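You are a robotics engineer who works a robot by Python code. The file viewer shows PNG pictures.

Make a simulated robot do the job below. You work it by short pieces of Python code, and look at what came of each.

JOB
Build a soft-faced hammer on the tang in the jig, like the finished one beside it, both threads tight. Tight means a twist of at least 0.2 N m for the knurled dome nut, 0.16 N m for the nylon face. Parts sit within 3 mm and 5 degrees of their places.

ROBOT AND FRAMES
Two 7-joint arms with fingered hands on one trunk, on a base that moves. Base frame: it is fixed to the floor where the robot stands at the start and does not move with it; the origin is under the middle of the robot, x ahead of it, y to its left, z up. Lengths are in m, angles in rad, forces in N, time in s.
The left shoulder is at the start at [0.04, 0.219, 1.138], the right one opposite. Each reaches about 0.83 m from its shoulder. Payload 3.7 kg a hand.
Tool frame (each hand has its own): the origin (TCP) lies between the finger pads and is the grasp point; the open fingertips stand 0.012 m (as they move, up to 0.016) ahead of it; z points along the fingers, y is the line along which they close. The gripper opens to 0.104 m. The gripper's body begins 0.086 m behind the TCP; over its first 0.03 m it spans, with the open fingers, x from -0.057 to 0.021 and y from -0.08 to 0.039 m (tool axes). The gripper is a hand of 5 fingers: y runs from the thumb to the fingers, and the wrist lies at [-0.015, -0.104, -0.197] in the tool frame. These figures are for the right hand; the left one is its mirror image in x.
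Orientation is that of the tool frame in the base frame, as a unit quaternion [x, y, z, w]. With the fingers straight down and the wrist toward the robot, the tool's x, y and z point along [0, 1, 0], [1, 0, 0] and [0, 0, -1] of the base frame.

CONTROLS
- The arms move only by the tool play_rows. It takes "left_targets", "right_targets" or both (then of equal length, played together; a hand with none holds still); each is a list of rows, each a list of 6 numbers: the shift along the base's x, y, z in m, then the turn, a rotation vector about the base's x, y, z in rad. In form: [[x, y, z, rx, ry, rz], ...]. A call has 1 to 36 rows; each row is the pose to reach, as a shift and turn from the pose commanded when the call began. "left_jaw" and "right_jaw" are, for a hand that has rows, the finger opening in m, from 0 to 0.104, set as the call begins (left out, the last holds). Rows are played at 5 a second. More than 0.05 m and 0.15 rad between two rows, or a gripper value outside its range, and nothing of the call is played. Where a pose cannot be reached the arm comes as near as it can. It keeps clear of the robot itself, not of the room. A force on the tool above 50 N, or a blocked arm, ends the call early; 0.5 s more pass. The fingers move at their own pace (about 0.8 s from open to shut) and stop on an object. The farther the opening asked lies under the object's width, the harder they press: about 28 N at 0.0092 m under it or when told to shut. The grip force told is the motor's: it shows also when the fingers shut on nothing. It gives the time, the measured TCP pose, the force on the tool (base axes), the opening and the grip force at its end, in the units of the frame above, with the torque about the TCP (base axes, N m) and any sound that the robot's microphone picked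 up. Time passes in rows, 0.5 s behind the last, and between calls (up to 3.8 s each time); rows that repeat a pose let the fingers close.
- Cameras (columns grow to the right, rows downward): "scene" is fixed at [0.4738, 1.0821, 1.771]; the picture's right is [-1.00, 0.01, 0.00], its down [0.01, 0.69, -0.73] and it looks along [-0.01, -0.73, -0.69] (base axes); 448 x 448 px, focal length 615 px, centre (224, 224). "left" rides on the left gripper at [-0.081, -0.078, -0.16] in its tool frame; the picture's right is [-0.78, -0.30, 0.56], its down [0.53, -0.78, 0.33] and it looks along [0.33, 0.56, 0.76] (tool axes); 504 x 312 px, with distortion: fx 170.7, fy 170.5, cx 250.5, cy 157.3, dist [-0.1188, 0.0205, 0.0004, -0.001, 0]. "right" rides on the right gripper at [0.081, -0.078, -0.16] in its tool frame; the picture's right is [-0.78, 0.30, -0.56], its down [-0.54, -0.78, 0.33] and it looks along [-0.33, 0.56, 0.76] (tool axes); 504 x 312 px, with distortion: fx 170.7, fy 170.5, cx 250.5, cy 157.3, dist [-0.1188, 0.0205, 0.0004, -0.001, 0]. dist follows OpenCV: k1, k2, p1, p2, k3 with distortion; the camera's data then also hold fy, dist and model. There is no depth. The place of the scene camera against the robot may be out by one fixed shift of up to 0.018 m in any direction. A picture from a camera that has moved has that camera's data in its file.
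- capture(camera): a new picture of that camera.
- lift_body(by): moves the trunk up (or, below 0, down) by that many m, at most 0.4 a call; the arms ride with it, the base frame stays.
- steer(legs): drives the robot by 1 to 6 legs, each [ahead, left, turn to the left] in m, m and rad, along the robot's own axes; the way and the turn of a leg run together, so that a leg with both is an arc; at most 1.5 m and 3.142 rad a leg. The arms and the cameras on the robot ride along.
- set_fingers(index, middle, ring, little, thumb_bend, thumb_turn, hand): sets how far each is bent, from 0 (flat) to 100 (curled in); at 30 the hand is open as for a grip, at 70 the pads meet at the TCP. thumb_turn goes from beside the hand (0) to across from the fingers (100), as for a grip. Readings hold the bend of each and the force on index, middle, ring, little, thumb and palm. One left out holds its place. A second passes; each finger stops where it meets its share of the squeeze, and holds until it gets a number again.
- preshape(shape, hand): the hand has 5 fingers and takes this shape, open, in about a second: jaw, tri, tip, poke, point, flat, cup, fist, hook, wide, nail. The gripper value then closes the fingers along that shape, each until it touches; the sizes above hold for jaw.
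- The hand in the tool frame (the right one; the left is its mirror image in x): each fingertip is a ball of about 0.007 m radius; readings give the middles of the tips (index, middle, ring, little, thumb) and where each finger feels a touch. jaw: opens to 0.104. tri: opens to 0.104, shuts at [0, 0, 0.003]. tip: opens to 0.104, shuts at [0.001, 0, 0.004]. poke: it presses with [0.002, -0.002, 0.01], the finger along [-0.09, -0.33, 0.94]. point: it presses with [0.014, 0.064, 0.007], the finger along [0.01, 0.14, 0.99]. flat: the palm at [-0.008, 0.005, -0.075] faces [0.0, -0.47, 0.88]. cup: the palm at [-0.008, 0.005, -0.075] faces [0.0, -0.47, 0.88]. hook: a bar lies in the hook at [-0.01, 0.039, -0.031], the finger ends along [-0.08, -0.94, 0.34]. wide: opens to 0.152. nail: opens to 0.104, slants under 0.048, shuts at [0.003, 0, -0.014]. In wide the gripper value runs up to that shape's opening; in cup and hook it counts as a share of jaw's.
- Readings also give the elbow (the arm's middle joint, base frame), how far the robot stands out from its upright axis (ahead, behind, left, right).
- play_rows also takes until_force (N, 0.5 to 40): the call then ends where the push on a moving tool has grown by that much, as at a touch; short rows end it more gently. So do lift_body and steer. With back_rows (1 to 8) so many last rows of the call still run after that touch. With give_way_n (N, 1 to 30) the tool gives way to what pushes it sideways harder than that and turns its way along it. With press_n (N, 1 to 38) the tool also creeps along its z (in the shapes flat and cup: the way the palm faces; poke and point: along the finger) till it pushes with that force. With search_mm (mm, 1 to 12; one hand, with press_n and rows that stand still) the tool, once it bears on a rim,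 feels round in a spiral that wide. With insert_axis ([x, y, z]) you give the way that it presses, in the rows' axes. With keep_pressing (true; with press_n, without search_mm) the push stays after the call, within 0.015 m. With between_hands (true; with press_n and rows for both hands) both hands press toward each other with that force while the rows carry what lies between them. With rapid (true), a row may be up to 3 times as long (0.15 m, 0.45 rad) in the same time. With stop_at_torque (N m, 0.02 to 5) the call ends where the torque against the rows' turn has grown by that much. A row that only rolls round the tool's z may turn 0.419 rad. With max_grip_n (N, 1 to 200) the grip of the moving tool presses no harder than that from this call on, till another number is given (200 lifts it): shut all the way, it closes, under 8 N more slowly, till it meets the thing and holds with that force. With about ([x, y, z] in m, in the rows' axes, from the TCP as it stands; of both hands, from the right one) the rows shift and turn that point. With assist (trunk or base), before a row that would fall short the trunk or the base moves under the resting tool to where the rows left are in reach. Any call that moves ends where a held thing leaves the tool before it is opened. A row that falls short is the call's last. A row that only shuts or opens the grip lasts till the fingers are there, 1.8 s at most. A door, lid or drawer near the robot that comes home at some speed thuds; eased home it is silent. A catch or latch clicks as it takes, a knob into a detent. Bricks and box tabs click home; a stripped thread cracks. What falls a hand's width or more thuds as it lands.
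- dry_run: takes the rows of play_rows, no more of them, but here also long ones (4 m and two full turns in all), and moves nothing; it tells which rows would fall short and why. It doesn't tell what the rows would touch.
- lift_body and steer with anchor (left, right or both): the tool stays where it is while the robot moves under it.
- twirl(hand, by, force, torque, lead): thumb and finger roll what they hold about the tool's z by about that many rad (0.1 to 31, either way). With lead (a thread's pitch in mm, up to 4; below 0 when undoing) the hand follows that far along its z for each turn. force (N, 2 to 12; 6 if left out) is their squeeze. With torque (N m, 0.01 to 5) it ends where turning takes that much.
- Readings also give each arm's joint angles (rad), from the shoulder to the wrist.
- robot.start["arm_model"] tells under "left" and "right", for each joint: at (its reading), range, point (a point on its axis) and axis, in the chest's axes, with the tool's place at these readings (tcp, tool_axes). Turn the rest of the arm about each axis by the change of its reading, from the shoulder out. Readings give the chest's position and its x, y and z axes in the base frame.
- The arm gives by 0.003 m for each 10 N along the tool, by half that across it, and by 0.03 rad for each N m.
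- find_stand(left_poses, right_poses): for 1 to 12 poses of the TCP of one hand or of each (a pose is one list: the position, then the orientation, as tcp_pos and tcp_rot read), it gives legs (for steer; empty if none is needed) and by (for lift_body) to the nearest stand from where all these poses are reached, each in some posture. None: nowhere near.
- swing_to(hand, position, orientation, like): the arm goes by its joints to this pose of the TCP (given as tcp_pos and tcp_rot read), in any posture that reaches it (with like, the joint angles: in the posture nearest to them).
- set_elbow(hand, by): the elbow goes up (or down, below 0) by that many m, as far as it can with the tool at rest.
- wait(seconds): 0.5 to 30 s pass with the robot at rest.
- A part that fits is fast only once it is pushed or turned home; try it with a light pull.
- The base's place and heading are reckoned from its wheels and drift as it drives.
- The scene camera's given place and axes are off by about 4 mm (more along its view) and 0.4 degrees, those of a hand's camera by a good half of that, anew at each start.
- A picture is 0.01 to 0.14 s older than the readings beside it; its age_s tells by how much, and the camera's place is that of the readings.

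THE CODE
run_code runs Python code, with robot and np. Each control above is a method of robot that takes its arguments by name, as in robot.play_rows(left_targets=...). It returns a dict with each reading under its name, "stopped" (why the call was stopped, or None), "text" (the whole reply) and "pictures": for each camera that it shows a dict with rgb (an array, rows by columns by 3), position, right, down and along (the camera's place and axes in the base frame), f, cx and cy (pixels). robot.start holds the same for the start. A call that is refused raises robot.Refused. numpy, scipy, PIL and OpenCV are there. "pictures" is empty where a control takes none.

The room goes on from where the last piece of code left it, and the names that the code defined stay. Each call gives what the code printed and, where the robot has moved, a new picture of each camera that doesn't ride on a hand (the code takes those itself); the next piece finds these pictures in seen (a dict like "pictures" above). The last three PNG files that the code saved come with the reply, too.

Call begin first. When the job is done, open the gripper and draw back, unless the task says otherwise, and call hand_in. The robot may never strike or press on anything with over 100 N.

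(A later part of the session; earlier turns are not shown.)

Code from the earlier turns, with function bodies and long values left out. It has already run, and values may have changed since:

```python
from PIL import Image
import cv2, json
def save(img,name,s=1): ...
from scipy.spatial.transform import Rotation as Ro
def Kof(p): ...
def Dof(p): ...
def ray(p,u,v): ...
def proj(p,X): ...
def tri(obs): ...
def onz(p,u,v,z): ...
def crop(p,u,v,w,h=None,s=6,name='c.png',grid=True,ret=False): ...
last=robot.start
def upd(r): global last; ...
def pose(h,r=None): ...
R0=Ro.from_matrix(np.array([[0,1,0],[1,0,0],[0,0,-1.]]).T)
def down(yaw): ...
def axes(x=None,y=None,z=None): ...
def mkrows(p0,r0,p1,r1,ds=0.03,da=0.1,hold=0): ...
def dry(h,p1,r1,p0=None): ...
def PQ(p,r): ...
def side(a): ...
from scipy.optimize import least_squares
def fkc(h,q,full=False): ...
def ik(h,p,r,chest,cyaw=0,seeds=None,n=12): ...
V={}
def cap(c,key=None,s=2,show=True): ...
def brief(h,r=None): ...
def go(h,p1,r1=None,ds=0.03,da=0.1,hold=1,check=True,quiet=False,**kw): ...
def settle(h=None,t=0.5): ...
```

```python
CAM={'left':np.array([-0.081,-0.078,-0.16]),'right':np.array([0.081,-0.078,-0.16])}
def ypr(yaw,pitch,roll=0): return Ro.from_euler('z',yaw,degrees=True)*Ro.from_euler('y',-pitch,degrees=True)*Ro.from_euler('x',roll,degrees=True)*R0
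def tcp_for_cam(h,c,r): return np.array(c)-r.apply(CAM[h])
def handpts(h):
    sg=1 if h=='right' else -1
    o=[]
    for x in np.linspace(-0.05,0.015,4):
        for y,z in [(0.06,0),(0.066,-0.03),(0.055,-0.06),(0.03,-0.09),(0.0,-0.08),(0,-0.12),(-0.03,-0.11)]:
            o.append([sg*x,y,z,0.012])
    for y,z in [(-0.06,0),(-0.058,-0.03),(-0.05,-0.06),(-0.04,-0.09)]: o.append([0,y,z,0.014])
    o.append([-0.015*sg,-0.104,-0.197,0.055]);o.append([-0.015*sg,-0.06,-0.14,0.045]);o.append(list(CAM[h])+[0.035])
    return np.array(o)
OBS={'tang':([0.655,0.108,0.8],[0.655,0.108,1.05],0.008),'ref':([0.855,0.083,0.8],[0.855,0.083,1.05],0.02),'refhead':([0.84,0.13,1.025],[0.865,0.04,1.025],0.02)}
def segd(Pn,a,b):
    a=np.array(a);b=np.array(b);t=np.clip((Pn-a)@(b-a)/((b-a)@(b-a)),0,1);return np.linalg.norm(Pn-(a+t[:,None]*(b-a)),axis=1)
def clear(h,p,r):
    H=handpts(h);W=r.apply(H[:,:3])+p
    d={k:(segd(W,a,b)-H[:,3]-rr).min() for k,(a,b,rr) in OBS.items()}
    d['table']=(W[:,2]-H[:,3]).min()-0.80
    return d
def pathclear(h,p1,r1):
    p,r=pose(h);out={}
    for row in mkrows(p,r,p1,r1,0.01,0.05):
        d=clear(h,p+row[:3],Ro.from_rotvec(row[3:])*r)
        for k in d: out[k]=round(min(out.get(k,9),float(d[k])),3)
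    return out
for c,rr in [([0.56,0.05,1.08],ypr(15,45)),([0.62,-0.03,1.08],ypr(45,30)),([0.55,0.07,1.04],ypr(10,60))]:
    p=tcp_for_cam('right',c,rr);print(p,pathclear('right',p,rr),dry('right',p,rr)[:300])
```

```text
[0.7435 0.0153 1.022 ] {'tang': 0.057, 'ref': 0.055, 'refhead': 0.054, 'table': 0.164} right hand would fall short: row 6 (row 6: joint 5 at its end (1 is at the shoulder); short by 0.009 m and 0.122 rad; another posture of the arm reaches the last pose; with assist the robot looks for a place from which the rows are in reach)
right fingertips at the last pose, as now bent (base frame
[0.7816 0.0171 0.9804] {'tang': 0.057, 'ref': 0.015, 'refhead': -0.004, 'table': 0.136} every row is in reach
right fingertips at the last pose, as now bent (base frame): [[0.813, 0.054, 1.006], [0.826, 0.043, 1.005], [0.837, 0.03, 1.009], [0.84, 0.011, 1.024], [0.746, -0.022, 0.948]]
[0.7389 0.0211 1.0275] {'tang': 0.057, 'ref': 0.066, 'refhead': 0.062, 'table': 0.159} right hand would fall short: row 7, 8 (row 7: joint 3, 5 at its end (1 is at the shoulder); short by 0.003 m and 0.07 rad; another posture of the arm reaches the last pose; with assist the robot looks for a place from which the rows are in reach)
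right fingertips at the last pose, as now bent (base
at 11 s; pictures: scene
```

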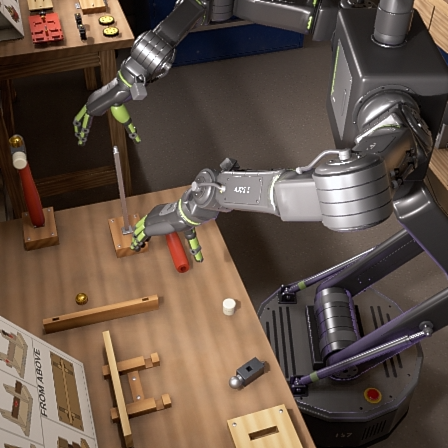

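```python
def iks(h,p,r,n=10,k=4):
    o=ik(h,p,r,np.array(last['chest position']),n=n)
    for x in o[:k]: print('   %.2f'%x[0],x[1].round(2),'elbow',x[2].round(2))
    return o
for c,rr in [([0.56,0.05,1.08],ypr(15,45)),([0.62,-0.06,1.08],ypr(45,30)),([0.55,0.07,1.04],ypr(10,60)),([0.66,-0.07,1.05],ypr(90,50)),([0.52,-0.08,1.12],ypr(15,20))]:
    p=tcp_for_cam('right',c,rr);print(p,clear('right',p,rr));iks('right',p,rr)
```

```text
[0.7435 0.0153 1.022 ] {'tang': np.float64(0.07227792503337313), 'ref': np.float64(0.05473517893191085), 'refhead': np.float64(0.05817533638674709), 'table': np.float64(0.16559083707151023)}
   0.72 [ 1.01  0.32 -1.03  1.76 -0.08 -1.06  1.02] elbow [ 0.42 -0.3   0.98]
   0.53 [ 0.78  0.13 -0.71  1.76 -0.13 -1.03  0.66] elbow [ 0.39 -0.25  0.92]
[ 0.7816 -0.0129  0.9804] {'tang': np.float64(0.13120964382031206), 'ref': np.float64(0.03578146182694583), 'refhead': np.float64(0.015258163463037867), 'table': np.float64(0.13643593539448973)}
   0.81 [ 1.13  0.41 -0.94  1.33  1.15 -0.7  -0.1 ] elbow [ 0.43 -0.33  1.02]
   0.38 [ 1.84  0.41 -2.18  1.33  0.56  0.02  1.39] elbow [ 0.45 -0.33  1.21]
   0.23 [ 0.9   0.12 -0.39  1.33 -2.29  1.03  2.77] elbow [ 0.42 -0.25  0.96]
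   0.03 [ 1.62  0.5  -1.79  1.34 -1.64  0.22 -2.97] elbow [ 0.45 -0.35  1.15]
[0.7389 0.0211 1.0275] {'tang': np.float64(0.06699562739832962), 'ref': np.float64(0.07083470305906416), 'refhead': np.float64(0.07773001489391891), 'table': np.float64(0.16158845726811988)}
   0.72 [ 1.    0.32 -1.21  1.76 -0.53 -1.09  1.37] elbow [ 0.42 -0.3   0.98]
   0.55 [ 0.71  0.15 -0.84  1.76 -0.61 -0.89  1.01] elbow [ 0.38 -0.25  0.91]
   0.30 [ 0.85  0.25 -1.02  1.76  2.56  0.99 -1.94] elbow [ 0.4  -0.28  0.94]
[0.741  0.1027 1.0069] {'tang': np.float64(0.05717900718124693), 'ref': np.float64(0.04278549258737607), 'refhead': np.float64(0.025486392874462586), 'table': np.float64(0.14694278242629544)}
   0.23 [ 1.5  -0.07 -2.2   0.26 -2.54 -1.28 -1.78] elbow [ 0.47 -0.18  1.11]
   0.23 [ 1.39 -0.05 -1.25  0.26 -0.39  1.26  1.49] elbow [ 0.47 -0.18  1.09]
   0.22 [ 1.31 -0.13 -0.35  0.26  1.83 -1.35 -1.57] elbow [ 0.47 -0.17  1.08]
   0.14 [ 1.49 -0.26  2.23  0.23  2.46  1.48  1.36] elbow [ 0.47 -0.15  1.1 ]
[ 0.6646 -0.1251  0.9963] {'tang': np.float64(0.1926547044517539), 'ref': np.float64(0.19514311446375485), 'refhead': np.float64(0.17050762437616293), 'table': np.float64(0.16180554325411678)}
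   0.46 [ 1.34  0.84 -1.27  2.05  0.68 -1.17  1.02] elbow [ 0.38 -0.44  1.09]
   0.42 [ 1.6   0.86 -1.58  2.05 -2.44  1.05 -1.96] elbow [ 0.38 -0.45  1.14]
   0.12 [-0.97  2.44  0.85  2.05  0.66 -0.75  1.64] elbow [ 0.38 -0.41  1.27]
at 11 s; pictures: none, as the robot has not moved
```

```python
print(pathclear('right',[0.62,-0.25,1.08],down(0)))
go('right',[0.62,-0.25,1.08],down(0))
pp=np.array([0.68,-0.22,1.06]);rr=ypr(15,35)
o=iks('right',pp,rr)
like=ik('right',pp,rr,np.array(last['chest position']),seeds=[np.array([1.2,0.6,-1.1,1.9,0.3,-1.1,1.0])])[0][1];print(like)
upd(robot.swing_to(hand='right',position=list(pp),orientation=list(rr.as_quat()),like=list(like)));brief('right')
settle();cap('right','r4')
print(last['chest position'])
```

```text
{'tang': 0.062, 'ref': 0.085, 'refhead': 0.074, 'table': 0.169}
right t=14.3 stop: None p [ 0.6201 -0.2554  1.0781] F [0.6, 0.3, 1.3] T [0.01, -0.02, -0.03] gap 0.1035 grip 0.1 q [ 1.86  1.03 -1.47  1.92 -1.81  1.44 -2.25]
    err mm [ 0.1 -5.4 -1.9] deg [-0.16  0.    0.16]
   0.42 [ 1.13  1.11 -0.96  2.1   0.65 -0.88  0.87] elbow [ 0.3  -0.5   1.08]
   0.42 [ 0.96  1.05 -0.74  2.1   0.67 -0.94  0.76] elbow [ 0.31 -0.49  1.05]
   0.41 [-0.73  2.16  0.61  2.1   0.27 -0.55  1.79] elbow [ 0.3  -0.48  1.27]
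   0.35 [ 1.34  1.16 -1.22  2.1  -2.51  0.81 -2.16] elbow [ 0.3  -0.5   1.11]
[ 1.0231  1.074  -0.8224  2.0968  0.6641 -0.9165  0.7978]
right t=18.4 stop: None p [ 0.6797 -0.22    1.0593] F [-0.7, -0.2, 0.4] T [-0.02, -0.05, -0.01] gap 0.1035 grip 0.1 q [ 1.09  1.1  -0.89  2.1   0.68 -0.9   0.83]
[0.1203, 0.0, 1.1357]
at 19 s; pictures: scene, r4.png
```

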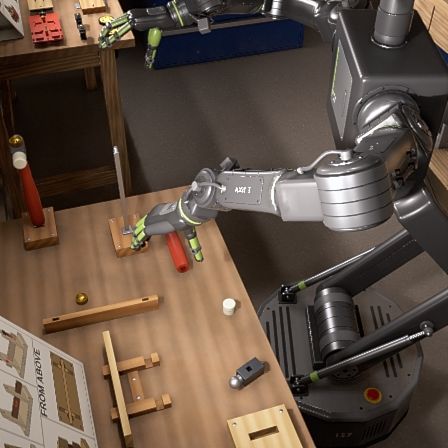

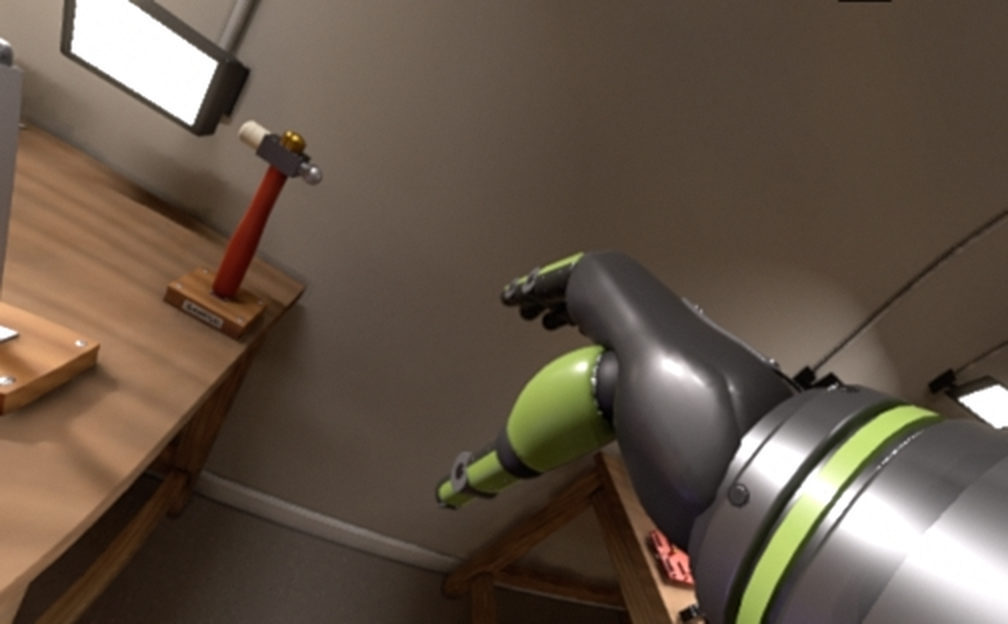

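```python
def view(h,c,rr,key,mincl=0.03,show=True):
    p=tcp_for_cam(h,c,rr);cl=pathclear(h,p,rr);print(cl);assert min(cl.values())>mincl
    go(h,p,rr);settle();cap(h,key,show=show)
view('right',[0.60,-0.08,1.08],ypr(50,35),'r5')
view('right',[0.54,0.04,1.10],ypr(15,45),'r6')
view('right',[0.54,0.05,0.98],ypr(10,55),'r7')
```

```text
{'tang': 0.125, 'ref': 0.052, 'refhead': 0.026, 'table': 0.145}
Traceback (most recent call last):
  File "code12", line 5, in <module>
    view('right',[0.60,-0.08,1.08],ypr(50,35),'r5')
    ~~~~^^^^^^^^^^^^^^^^^^^^^^^^^^^^^^^^^^^^^^^^^^^
  File "code12", line 3, in view
    p=tcp_for_cam(h,c,rr);cl=pathclear(h,p,rr);print(cl);assert min(cl.values())>mincl
                                                                ^^^^^^^^^^^^^^^^^^^^^^
AssertionError
at 19 s; pictures: none, as the robot has not moved
```

```python
view('right',[0.575,-0.08,1.08],ypr(50,35),'r5')
view('right',[0.54,0.04,1.10],ypr(15,45),'r6')
view('right',[0.54,0.05,0.98],ypr(10,55),'r7')
```

```text
{'tang': 0.106, 'ref': 0.068, 'refhead': 0.043, 'table': 0.145}
right t=21.0 stop: None p [ 0.7357 -0.0116  0.9978] F [0.1, -0.3, -0.2] T [0.02, 0.0, 0.03] gap 0.1035 grip 0.1 q [ 1.23  0.6  -1.18  1.57  1.27 -0.49  0.02]
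    err mm [-1.4  1.2  4.1] deg [ 0.25 -0.2  -0.14]
{'tang': 0.094, 'ref': 0.069, 'refhead': 0.046, 'table': 0.152}
right t=23.6 stop: None p [0.7221 0.0045 1.039 ] F [0.9, -0.1, 0.2] T [-0.03, 0.01, 0.0] gap 0.1035 grip 0.1 q [ 0.96  0.32 -0.93  1.88 -0.04 -1.14  0.91]
    err mm [-1.4 -0.8 -3. ] deg [-0.12  0.12 -0.09]
{'tang': 0.083, 'ref': 0.079, 'refhead': 0.074, 'table': 0.089}
right t=25.6 stop: None p [ 0.7309 -0.0013  0.953 ] F [-0.1, -0.6, -0.6] T [0.02, 0.03, 0.0] gap 0.1035 grip 0.0 q [ 0.68  0.29 -0.96  1.76 -0.61 -0.92  1.2 ]
    err mm [ 3.7 -2.1  0.9] deg [ 0.08  0.17 -0.17]
at 26 s; pictures: scene, r5.png, r6.png, r7.png
```

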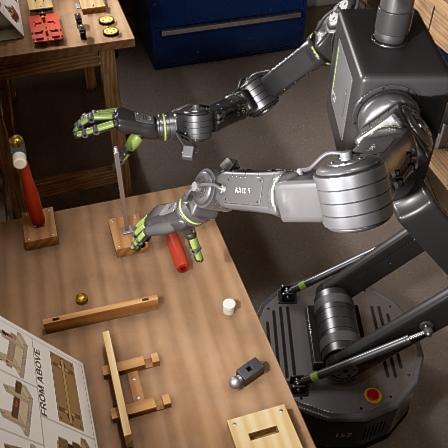

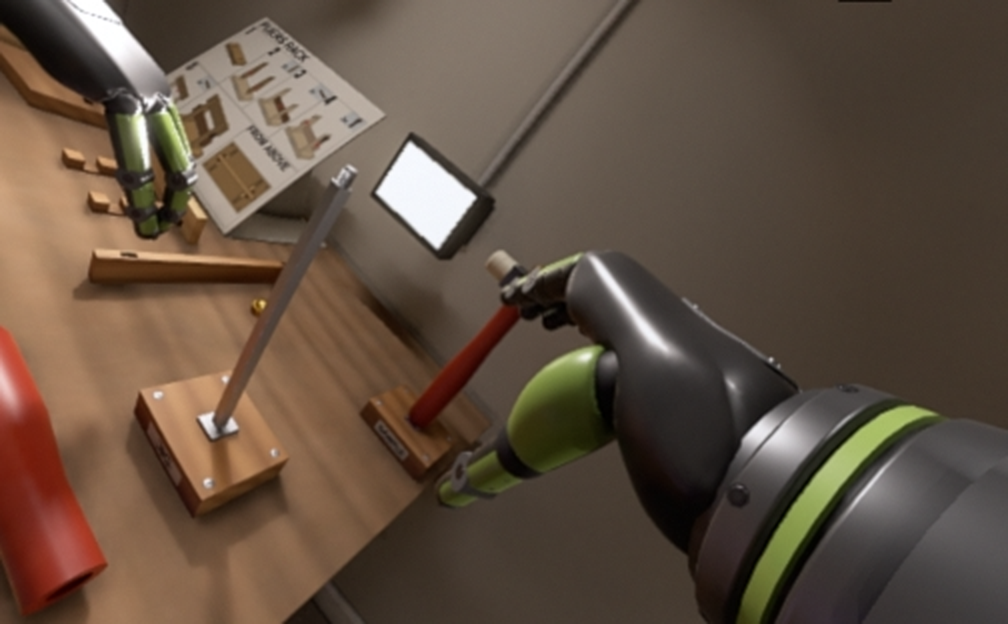

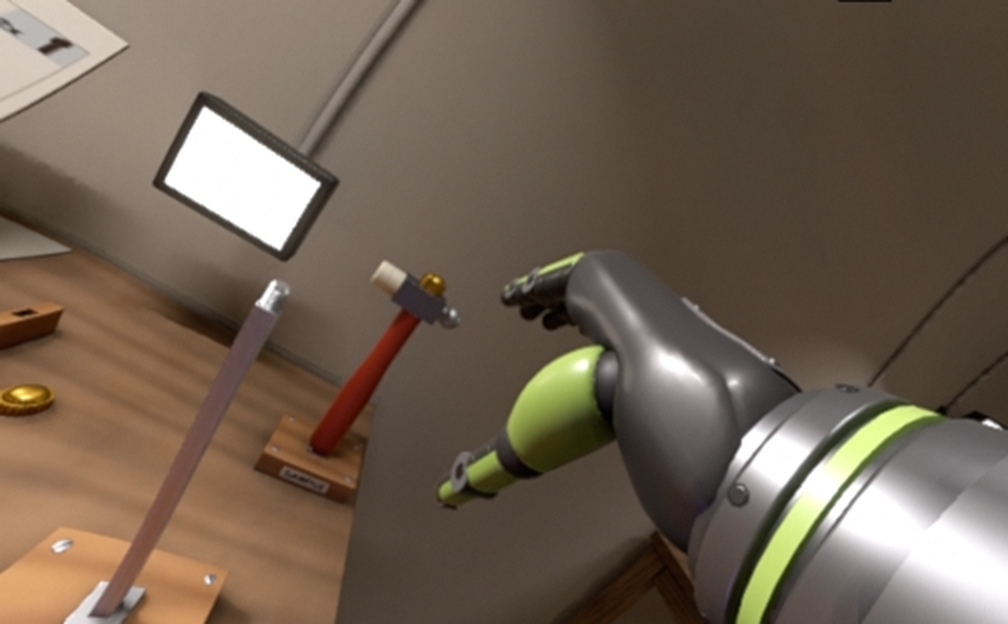

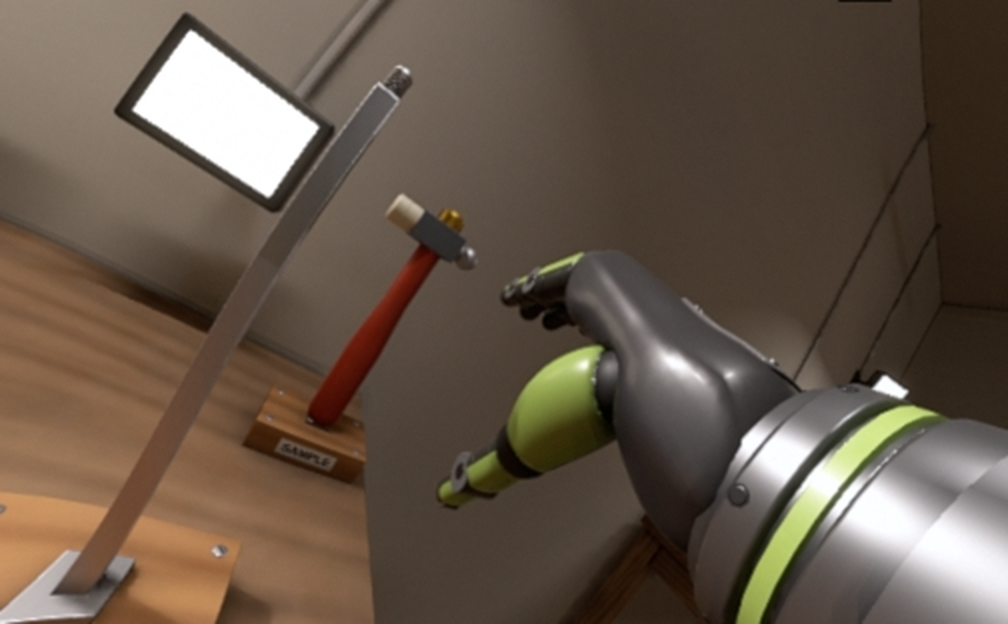

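```python
go('right',[0.70,-0.08,1.03],ypr(20,45))
view('left',[0.50,0.26,1.12],ypr(-50,30),'l4')
view('left',[0.62,0.27,1.10],ypr(-70,10),'l5')
```

```text
right t=28.2 stop: None p [ 0.6993 -0.0841  1.0274] F [0.7, 0.4, -0.7] T [-0.01, 0.01, 0.0] gap 0.1036 grip 0.1 q [ 0.89  0.69 -0.9   2.06  0.14 -0.92  0.94]
    err mm [-0.7 -4.1 -2.6] deg [-0.14 -0.35 -0.17]
{'tang': 0.028, 'ref': 0.135, 'refhead': 0.098, 'table': 0.091}
Traceback (most recent call last):
  File "code14", line 3, in <module>
    view('left',[0.50,0.26,1.12],ypr(-50,30),'l4')
    ~~~~^^^^^^^^^^^^^^^^^^^^^^^^^^^^^^^^^^^^^^^^^^
  File "code12", line 3, in view
    p=tcp_for_cam(h,c,rr);cl=pathclear(h,p,rr);print(cl);assert min(cl.values())>mincl
                                                                ^^^^^^^^^^^^^^^^^^^^^^
AssertionError
at 28 s; pictures: scene
```

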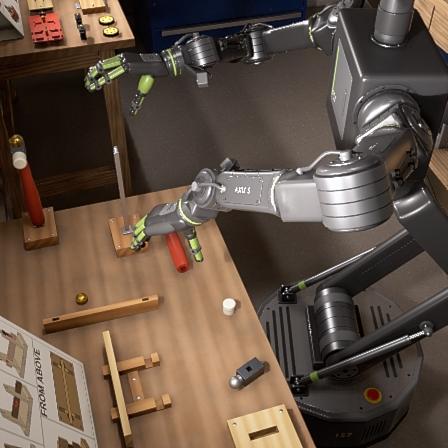

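```python
view('left',[0.48,0.30,1.12],ypr(-50,30),'l4')
view('left',[0.58,0.34,1.12],ypr(-75,10),'l5')
```

```text
{'tang': 0.062, 'ref': 0.176, 'refhead': 0.136, 'table': 0.092}
left t=30.2 stop: None p [0.6369 0.2418 1.0201] F [-0.2, -0.6, -0.2] T [-0.01, 0.01, 0.01] gap 0.1036 grip 0.0 q [-1.09  1.87  1.01  1.82  2.57 -0.45 -1.  ]
    err mm [ 0.   2.8 -0.3] deg [-0.12 -0.21 -0.37]
{'tang': 0.065, 'ref': 0.137, 'refhead': 0.093, 'table': 0.152}
left t=32.5 stop: None p [0.6834 0.2555 0.976 ] F [0.3, -0.7, -0.4] T [0.0, 0.0, 0.02] gap 0.1036 grip 0.1 q [-1.16  2.35  0.84  1.17  2.86 -1.06 -1.44]
    err mm [-1.9 -4.4  0. ] deg [-0.11  0.35 -0.27]
at 33 s; pictures: scene, l4.png, l5.png
```

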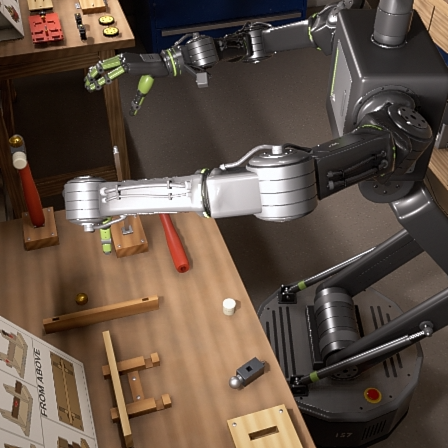

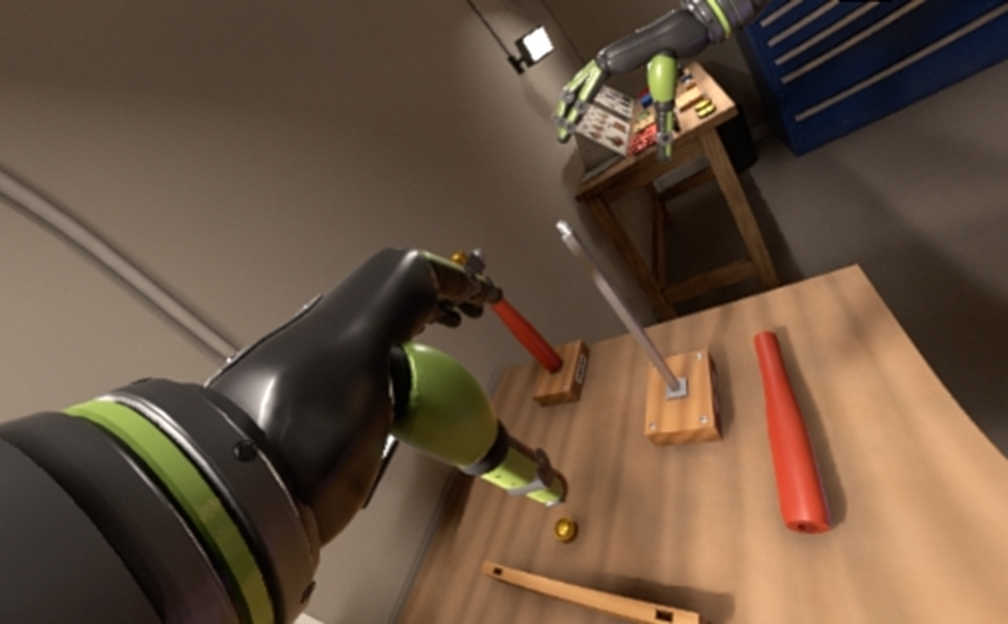

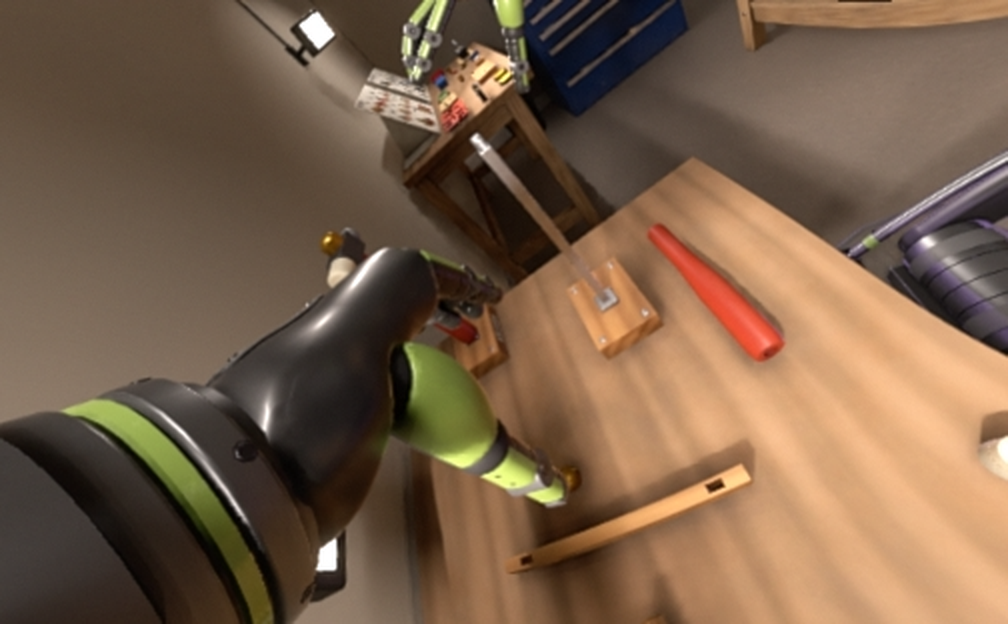

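```python
picks={
'r2':dict(FL=(245,294),FR=(327,317),NL=(227,343),NR=(315,362)),
'r3':dict(FL=(230,349),FR=(330,373),NL=(208,412),NR=(316,431)),
'r4':dict(FR=(81,343)),
'r5':dict(NL=(158,395),FL=(227,378),NR=(208,483),FR=(275,454)),
'r6':dict(FL=(62,546),FR=(209,579)),
'r7':dict(FR=(219,551)),
'l2':dict(FL=(688,259),NL=(732,284),NR=(789,222),FR=(747,203)),
'l3':dict(FL=(543,243),NL=(592,246),NR=(620,170),FR=(573,170)),
'l4':dict(FL=(653,427),NL=(705,419),NR=(701,357)),
'l5':dict(FL=(605,340),NL=(645,313),NR=(610,265),FR=(576,290)),
}
def refine_screw(p,u,v,rad=3.2):
    im=p['rgb'].astype(float); s=(im[...,2]+5)/(im[...,0]+5)
    for it in range(4):
        yy,xx=np.mgrid[:im.shape[0],:im.shape[1]]
        m=np.hypot(xx-u,yy-v)<=rad
        w=np.clip(im[...,2]-im[...,0]*np.percentile(s[m],25)-3,0,None)*m
        w=np.where(w>0.25*w.max(),w,0)
        u=(w*xx).sum()/w.sum();v=(w*yy).sum()/w.sum()
    return u,v
OB={}
for k,d in picks.items():
    for n,(u,v) in d.items():
        u0,v0=u/2-.5,v/2-.5
        u1,v1=refine_screw(V[k],u0,v0,6 if k in('r6','r7') and n=='FL' else 4 if k in ('r6','r7','r4') else 2.8)
        OB.setdefault(n,{})[k]=(u1,v1)
        if np.hypot(u1-u0,v1-v0)>0.8: print(k,n,u1-u0,v1-v0)
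# lamp corners
def undist(p,uv): return cv2.undistortPointsIter(np.array(uv,float).reshape(-1,1,2),Kof(p),Dof(p),None,None,(3,100,1e-9))[:,0]
def redist(p,xy):
    xy=np.atleast_2d(xy);return cv2.projectPoints(np.c_[xy,np.ones(len(xy))],np.zeros(3),np.zeros(3),Kof(p),Dof(p))[0][:,0]
def lamp(p,u,v):
    g=cv2.resize(p['rgb'].astype(np.uint8).min(2),None,fx=4,fy=4,interpolation=cv2.INTER_CUBIC)
    n,lab=cv2.connectedComponents((g>165).astype(np.uint8));m=(lab==lab[int(v*2),int(u*2)]).astype(np.uint8)
    c=max(cv2.findContours(m,cv2.RETR_EXTERNAL,cv2.CHAIN_APPROX_NONE)[0],key=len)[:,0]
    xy=undist(p,(c+.5)/4-.5)
    q=cv2.approxPolyDP((xy*1000).astype(np.float32),25,True)[:,0]/1000
    assert len(q)==4,len(q)
    ls=[]
    for i in range(4):
        a,b=q[i],q[(i+1)%4];t=(xy-a)@(b-a)/((b-a)@(b-a));d=np.abs((xy-a)@np.array([-(b-a)[1],(b-a)[0]]))/np.linalg.norm(b-a)
        s=xy[(t>.12)&(t<.88)&(d<0.012)];mu=s.mean(0);nv=np.linalg.svd(s-mu)[2][1];ls.append(np.r_[nv,-nv@mu])
    cs=[np.cross(ls[i-1],ls[i]) for i in range(4)];cs=np.array([c[:2]/c[2] for c in cs])
    uv=redist(p,cs); ds=np.array([ray(p,*x)[1] for x in uv]); 
    el=ds[:,2]/np.hypot(ds[:,0],ds[:,1]);az=np.arctan2(ds[:,1],ds[:,0]);i=np.argsort(-el)
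    top=sorted(i[:2],key=lambda j:-az[j]);bot=sorted(i[2:],key=lambda j:-az[j])
    return dict(zip(['LTL','LTR','LBL','LBR'],[tuple(uv[j]) for j in top+bot]))
for k,(u,v) in dict(l1=(513,148),l2=(420,130),l3=(235,208),r1=(335,35),r5=(428,195),r6=(245,178),r7=(225,115)).items():
    try:
        for n,x in lamp(V[k],u,v).items(): OB.setdefault(n,{})[k]=x
    except AssertionError as e: print(k,'fail',e)
for n,d in OB.items():
    X,e=tri([(V[k],*x) for k,x in d.items()]);print(n,X,dict(zip(d,(e*1000).round(1))))
# tang top crops
tt=dict(r1=(395,235),r2=(301,190),r3=(287,272),r5=(347,173),r6=(279,288),r7=(401,73),l1=(718,105),l2=(722,16),l4=(563,228),l5=(477,139))
W=Image.new('RGB',(5*288,2*288))
for i,(k,(u,v)) in enumerate(tt.items()):
    W.paste(crop(V[k],u/2,v/2+3,24,24,12,ret=True),(i%5*288,i//5*288))
W.save('a.png')
```

```text
r2 NL -0.11345169229907981 -0.9101484964404278
r5 FL -0.779878194123512 0.5651030733912705
l2 FR -5.6836552626274965 -0.9006156314381855
l3 FL 0.2752207406307434 -0.8773121785794729
l3 FR -0.9494381655180746 1.240634312241454
l4 NR -0.7776365401820158 -0.6749198283466455
l5 FL -1.04299128227143 0.17901211521586902
l5 FR -0.9424208461753665 0.12837396096014686
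r1 fail 5
FL [0.6787 0.1511 0.81  ] {'r2': np.float64(3.0), 'r3': np.float64(2.6), 'r5': np.float64(5.0), 'r6': np.float64(3.7), 'l2': np.float64(5.2), 'l3': np.float64(3.3), 'l4': np.float64(0.7), 'l5': np.float64(2.2)}
FR [0.7022 0.0735 0.8091] {'r2': np.float64(2.7), 'r3': np.float64(2.1), 'r4': np.float64(2.9), 'r5': np.float64(4.8), 'r6': np.float64(3.5), 'r7': np.float64(2.7), 'l2': np.float64(7.4), 'l3': np.float64(3.9), 'l5': np.float64(2.5)}
NL [0.6296 0.1357 0.8103] {'r2': np.float64(3.5), 'r3': np.float64(3.0), 'r5': np.float64(5.2), 'l2': np.float64(4.4), 'l3': np.float64(2.6), 'l4': np.float64(0.6), 'l5': np.float64(1.8)}
NR [0.6532 0.0573 0.8114] {'r2': np.float64(3.6), 'r3': np.float64(3.2), 'r5': np.float64(5.5), 'l2': np.float64(4.8), 'l3': np.float64(2.7), 'l4': np.float64(0.5), 'l5': np.float64(2.2)}
LTL [0.8461 0.3589 1.0439] {'l1': np.float64(5.1), 'l2': np.float64(5.6), 'l3': np.float64(3.3), 'r5': np.float64(4.4), 'r6': np.float64(5.0), 'r7': np.float64(4.5)}
LTR [0.8924 0.2419 1.0442] {'l1': np.float64(5.8), 'l2': np.float64(5.5), 'l3': np.float64(2.9), 'r5': np.float64(4.4), 'r6': np.float64(5.1), 'r7': np.float64(5.0)}
LBL [0.8449 0.3581 0.9579] {'l1': np.float64(3.9), 'l2': np.float64(5.2), 'l3': np.float64(3.5), 'r5': np.float64(4.4), 'r6': np.float64(4.6), 'r7': np.float64(3.8)}
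LBR [0.8909 0.2412 0.9583] {'l1': np.float64(4.4), 'l2': np.float64(5.4), 'l3': np.float64(2.8), 'r5': np.float64(3.8), 'r6': np.float64(4.9), 'r7': np.float64(4.5)}
at 33 s; pictures: a.png
```

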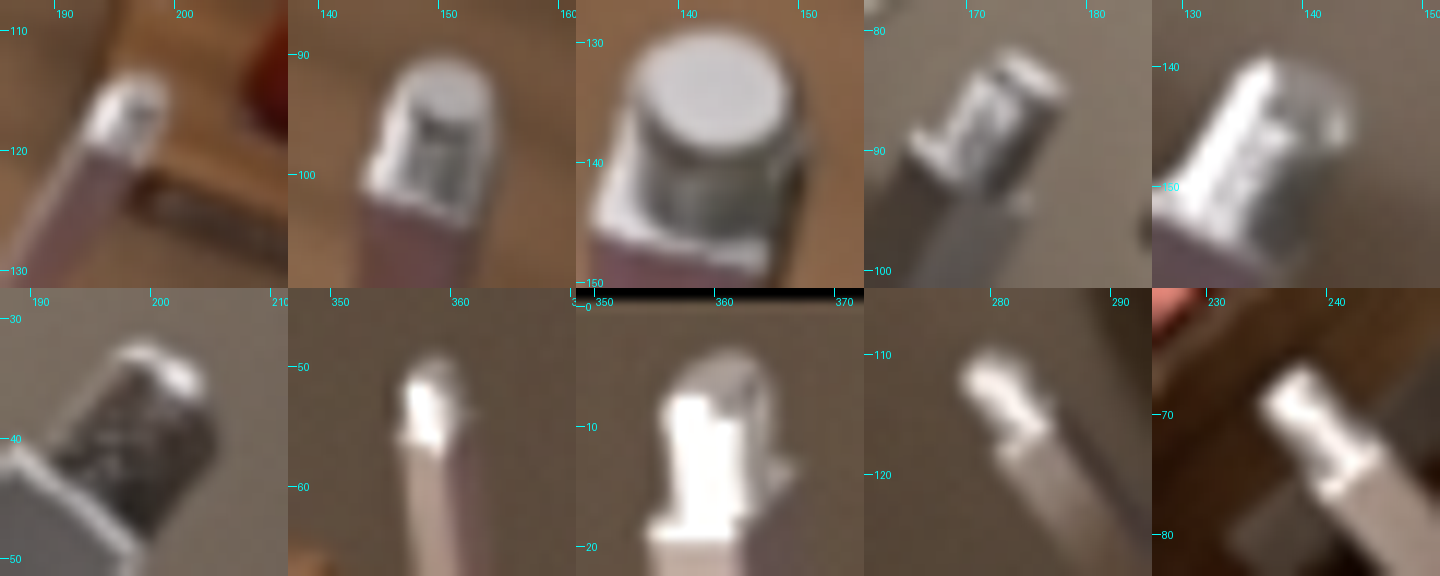

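```python
for n,k in [('FR','l2'),('FR','l3'),('FL','l5'),('FR','l5')]: OB[n].pop(k)
OB['T']=dict(r1=(196.6,113.3),r2=(150.5,93.2),r3=(143.1,133.8),r5=(175.3,84.0),r6=(140.2,142.3),r7=(201.5,35.5),l1=(358.5,50.8),l2=(360.3,6.3),l4=(279.9,111.2),l5=(236.6,67.6))
def camR(p): return np.array([p['right'],p['down'],p['along']]).T
def corr(p,m,e=None):
    Rc=camR(p); u,_,vt=np.linalg.svd(Rc);Rc=u@vt
    pos=np.array(p['position'])+Rc@m[:3]; Rn=Rc@cv2.Rodrigues(np.array(m[3:6],float))[0]
    if e is not None: pos=pos+e[:3]; Rn=cv2.Rodrigues(np.array(e[3:6],float))[0]@Rn
    q=dict(p);q.update(position=pos,right=Rn[:,0],down=Rn[:,1],along=Rn[:,2]);return q
def BA(OB,sp=None,sr=0.003,verbose=True):
    names=list(OB);keys=sorted({k for d in OB.values() for k in d})
    X0=np.array([tri([(V[k],*x) for k,x in OB[n].items()])[0] for n in names])
    def unpack(x):
        return {'l':x[:6],'r':x[6:12]},x[12:12+3*len(names)].reshape(-1,3),x[12+3*len(names):].reshape(-1,6)
    def f(x,det=False):
        M,X,E=unpack(x);res=[];D={}
        for j,k in enumerate(keys):
            q=corr(V[k],M[k[0]],E[j] if sp else None)
            idx=[i for i,n in enumerate(names) if k in OB[n]]
            r=proj(q,X[idx])-np.array([OB[names[i]][k] for i in idx]);res.append(r.ravel()/0.4);D[k]=r
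        if det: return D
        for m in M.values(): res.append(m/np.r_[[0.003]*3,[0.005]*3])
        if sp: res.append((E/np.r_[[sp]*3,[sr]*3]).ravel())
        return np.concatenate(res)
    o=least_squares(f,np.r_[np.zeros(12),X0.ravel(),np.zeros(6*len(keys) if sp else 0)],loss='soft_l1',x_scale=0.001)
    M,X,E=unpack(o.x);D=f(o.x,True)
    if verbose:
        for h in M: print(h,(M[h][:3]*1000).round(1),np.degrees(M[h][3:]).round(2))
        for n,x in zip(names,X): print(n,x)
        for j,k in enumerate(keys): print(k,np.linalg.norm(D[k],axis=1).round(1),*(((E[j,:3]*1000).round(1),np.degrees(E[j,3:]).round(2)) if sp else ()))
        print('cost',o.cost)
    return M,dict(zip(names,X)),dict(zip(keys,E))
M,XS,E=BA(OB)
M,XS,E=BA(OB,0.002)
```

```text
l [0.7 2.8 4.6] [ 0.09 -0.06  0.07]
r [0.8 0.5 4.3] [0.16 0.46 0.02]
FL [0.6835 0.1504 0.8056]
FR [0.7065 0.0713 0.8073]
NL [0.6338 0.1352 0.8052]
NR [0.6572 0.0564 0.8063]
LTL [0.8519 0.36   1.0422]
LTR [0.8971 0.2421 1.0427]
LBL [0.8513 0.3597 0.9556]
LBR [0.8964 0.2416 0.9564]
T [0.6695 0.1031 1.0357]
l1 [0.2 0.3 0.4 0.2 0.5]
l2 [0.3 0.1 0.5 0.6 0.6 0.3 0.3 0.7]
l3 [0.2 0.3 0.5 0.4 0.7 0.1 0.4]
l4 [0.2 0.1 0.3 1.2]
l5 [0.5 0.5 0.5]
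r1 [2.4]
r2 [0.3 0.2 0.2 0.  0.3]
r3 [0.5 0.3 0.4 0.3 0.4]
r4 [0.7]
r5 [0.2 0.1 0.3 0.2 0.4 0.4 0.3 0.1 0.4]
r6 [0.1 0.8 0.7 0.4 0.4 0.2 0.6]
r7 [0.2 0.3 0.1 1.  0.4 1.2]
cost 36.11597847397786
l [-0.8  1.4  3.6] [0.   0.1  0.07]
r [2.  0.4 3.7] [0.   0.3  0.13]
FL [0.6831 0.1505 0.8065]
FR [0.7064 0.0717 0.8064]
NL [0.6331 0.1353 0.8067]
NR [0.6566 0.0564 0.8074]
LTL [0.852  0.3602 1.0429]
LTR [0.8979 0.2422 1.043 ]
LBL [0.8511 0.3596 0.9564]
LBR [0.8968 0.2418 0.9566]
T [0.6699 0.103  1.0367]
l1 [0.1 0.5 0.3 0.2 0.1] [ 0.4 -0.1 -0.1] [-0.01  0.01  0.03]
l2 [0.  0.1 0.3 0.1 0.2 0.3 0.1 0. ] [-0.3  0.5 -1. ] [ 0.    0.08 -0.04]
l3 [0.1 0.  0.1 0.1 0.2 0.3 0.1] [-0.5  0.8 -0.1] [ 0.   -0.04  0.02]
l4 [0.1 0.2 0.3 0.2] [-0.5  0.4  1.4] [ 0.02 -0.01 -0.03]
l5 [0.1 0.3 0.1] [ 0.3 -1.1 -1. ] [-0.05  0.02 -0.01]
r1 [0.1] [-1.3 -1.9 -1. ] [-0.05  0.06 -0.03]
r2 [0.1 0.1 0.1 0.1 0. ] [0.  0.1 0.5] [-0.02 -0.01  0.03]
r3 [0.1 0.  0.  0.1 0.1] [0.3 0.5 0.5] [-0.03 -0.07  0.  ]
r4 [0.] [-0.1 -0.2 -0.2] [-0.02  0.01 -0.  ]
r5 [0.1 0.2 0.1 0.3 0.2 0.2 0.1 0.2 0. ] [-0.1  0.3  0.7] [ 0.05 -0.04 -0.02]
r6 [0.1 0.1 0.1 0.2 0.1 0.1 0.1] [0.9 0.  0.9] [-0.01 -0.01 -0.04]
r7 [0.2 0.  0.3 0.3 0.1 0.1] [ 0.7 -0.  -0.5] [0.1  0.03 0.1 ]
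cost 9.975414095592722
at 33 s; pictures: none, as the robot has not moved
```

```python
from PIL import ImageDraw
M0,_,_=BA(OB,0.0008,0.001,verbose=False); print(M0)
MNT={'l':M0['l'],'r':M0['r']}
def C(k): return corr(V[k],MNT[k[0]]) if k[0] in 'lr' else V[k]
def rect(p,X,w=0.06,h=None,px=480,up=(0,0,1),marks=None,lines=None,tick=0.005,gain=1.0,label=None):
    if isinstance(p,str): label=label or p; p=C(p)
    h=h or w; X=np.array(X,float); o=np.array(p['position']); a=X-o; D=np.linalg.norm(a); a/=D
    rt=np.cross(a,up); rt/=np.linalg.norm(rt); upv=np.cross(rt,a)
    s=px/w; H=int(h*s)
    xx,yy=np.meshgrid((np.arange(px)-px/2+.5)/s,-(np.arange(H)-H/2+.5)/s)
    G=X+xx[...,None]*rt+yy[...,None]*upv-o
    x=G@p['right']/(G@p['along']);y=G@p['down']/(G@p['along']);k1,k2,p1,p2,_=Dof(p);r2=x*x+y*y;f=1+k1*r2+k2*r2*r2
    u=(x*f+2*p1*x*y+p2*(r2+2*x*x))*p['f']+p['cx'];v=(y*f+p1*(r2+2*y*y)+2*p2*x*y)*p.get('fy',p['f'])+p['cy']
    im=cv2.remap(p['rgb'].astype(np.uint8),u.astype(np.float32),v.astype(np.float32),cv2.INTER_CUBIC)
    if gain!=1: im=(255*(im/255.)**(1/gain)).astype(np.uint8)
    im=Image.fromarray(im);d=ImageDraw.Draw(im)
    def to(Y):
        Y=np.array(Y)-o;Y=Y*D/(Y@a);return (px/2+Y@rt*s,H/2-Y@upv*s)
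    for i in range(-40,41):
        t=i*tick*s;L_=8 if i%2==0 else 4
        d.line([(px/2+t,0),(px/2+t,L_)],fill=(0,255,255));d.line([(0,H/2-t),(L_,H/2-t)],fill=(0,255,255))
        if i%2==0: d.text((px/2+t-5,9),'%g'%round(i*tick*1000,1),fill=(0,255,255));d.text((10,H/2-t-5),'%g'%round(i*tick*1000,1),fill=(0,255,255))
    for Y in (marks if marks is not None else [X]):
        u,v=to(Y);d.line([(u-4,v),(u+4,v)],fill=(0,255,0));d.line([(u,v-4),(u,v+4)],fill=(0,255,0))
    for ln in lines or []: d.line([to(Y) for Y in ln],fill=(0,255,0))
    d.text((25,H-12),'%s D=%.3f rt=%s'%(label or '',D,rt.round(2)),fill=(255,255,0))
    im.info.update(o=o,X=X,rt=rt,up=upv,s=s,px=px,H=H)
    return im
def sheet(ims,name='a.png',cols=3):
    w=max(i.width for i in ims);h=max(i.height for i in ims);cols=min(cols,len(ims))
    W=Image.new('RGB',(w*cols,h*((len(ims)+cols-1)//cols)))
    for i,m in enumerate(ims): W.paste(m,(i%cols*w,i//cols*h))
    W.save(name)
def circ(c,ax,r,n=32):
    ax=np.array(ax,float)/np.linalg.norm(ax);a=np.cross(ax,[0.1,0.2,1] if abs(ax[2])<.9 else [1,0,0]);a/=np.linalg.norm(a);b=np.cross(ax,a)
    return [np.array(c)+r*(np.cos(t)*a+np.sin(t)*b) for t in np.linspace(0,2*np.pi,n+1)]
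def t2(d): 
    X,e=tri([(C(k),u/2-.5,v/2-.5) for k,(u,v) in d.items()]);print(X,(e*1000).round(1));return X
hk=t2(dict(l4=(808,526),l5=(769,352),r2=(68,396),l2=(725,400)))
hn=t2(dict(l4=(765,334),l5=(655,230),r2=(311,430),l2=(871,250),r3=(317,514),r5=(65,590)))
nut=t2(dict(l4=(566,529),l2=(570,287),r2=(180,192),r3=(150,221),r6=(25,397)))
face=t2(dict(l2=(673,551),l3=(650,583),l1=(693,419),r1=(55,383)))
rn=t2(dict(r2=(475,77),r3=(520,80),r6=(433,284),r7=(450,219),l5=(332,242)))
rb=t2(dict(r2=(495,116),r3=(542,128),r6=(449,318),r7=(466,259),r4=(312,174)))
t2(dict(l4=(858,265),l5=(692,157),l3=(870,89),r2=(376,549)))
print(np.linalg.norm(hk-hn),np.degrees(np.arctan2(*(hk-hn)[[1,0]])))
sheet([rect('l4',hk,0.05),rect('l5',hk,0.05),rect('r5',hn,0.05),rect('r7',rn,0.12,gain=1.5),rect('r3',rn,0.12,gain=1.5),rect('r6',nut,0.05)])
sheet([rect('r7',[0.875,0.08,0.93],0.15,0.3,450,tick=0.01,gain=1.5),rect('l3',[0.875,0.08,0.93],0.15,0.3,450,tick=0.01,gain=1.5),rect('r2',(hk+hn)/2,0.12,0.24,450,up=hn-hk,tick=0.01)],'b.png')
```

```text
{'l': array([-0.0007,  0.0016,  0.0046,  0.0005,  0.0017,  0.0015]), 'r': array([ 0.0015,  0.0002,  0.0045, -0.0004,  0.0061,  0.0026])}
[0.5423 0.2047 0.7958] [0.3 2.7 4.5 4.7]
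[0.5968 0.0216 0.7969] [1.7 1.7 1.9 1.6 1.1 1.7]
[0.747  0.2787 0.7894] [1.4 2.1 0.4 0.3 1.3]
[0.4482 0.3068 0.7981] [1.  1.2 1.  1.2]
[0.8677 0.0806 1.0349] [1.3 0.1 1.  0.9 1.1]
[0.8785 0.048  1.0148] [0.8 0.8 1.7 0.2 0.7]
[ 0.5167 -0.0966  0.7759] [0.8 0.1 0.7 0. ]
0.19105749492055976 106.57777288335751
at 33 s; pictures: a.png, b.png
```

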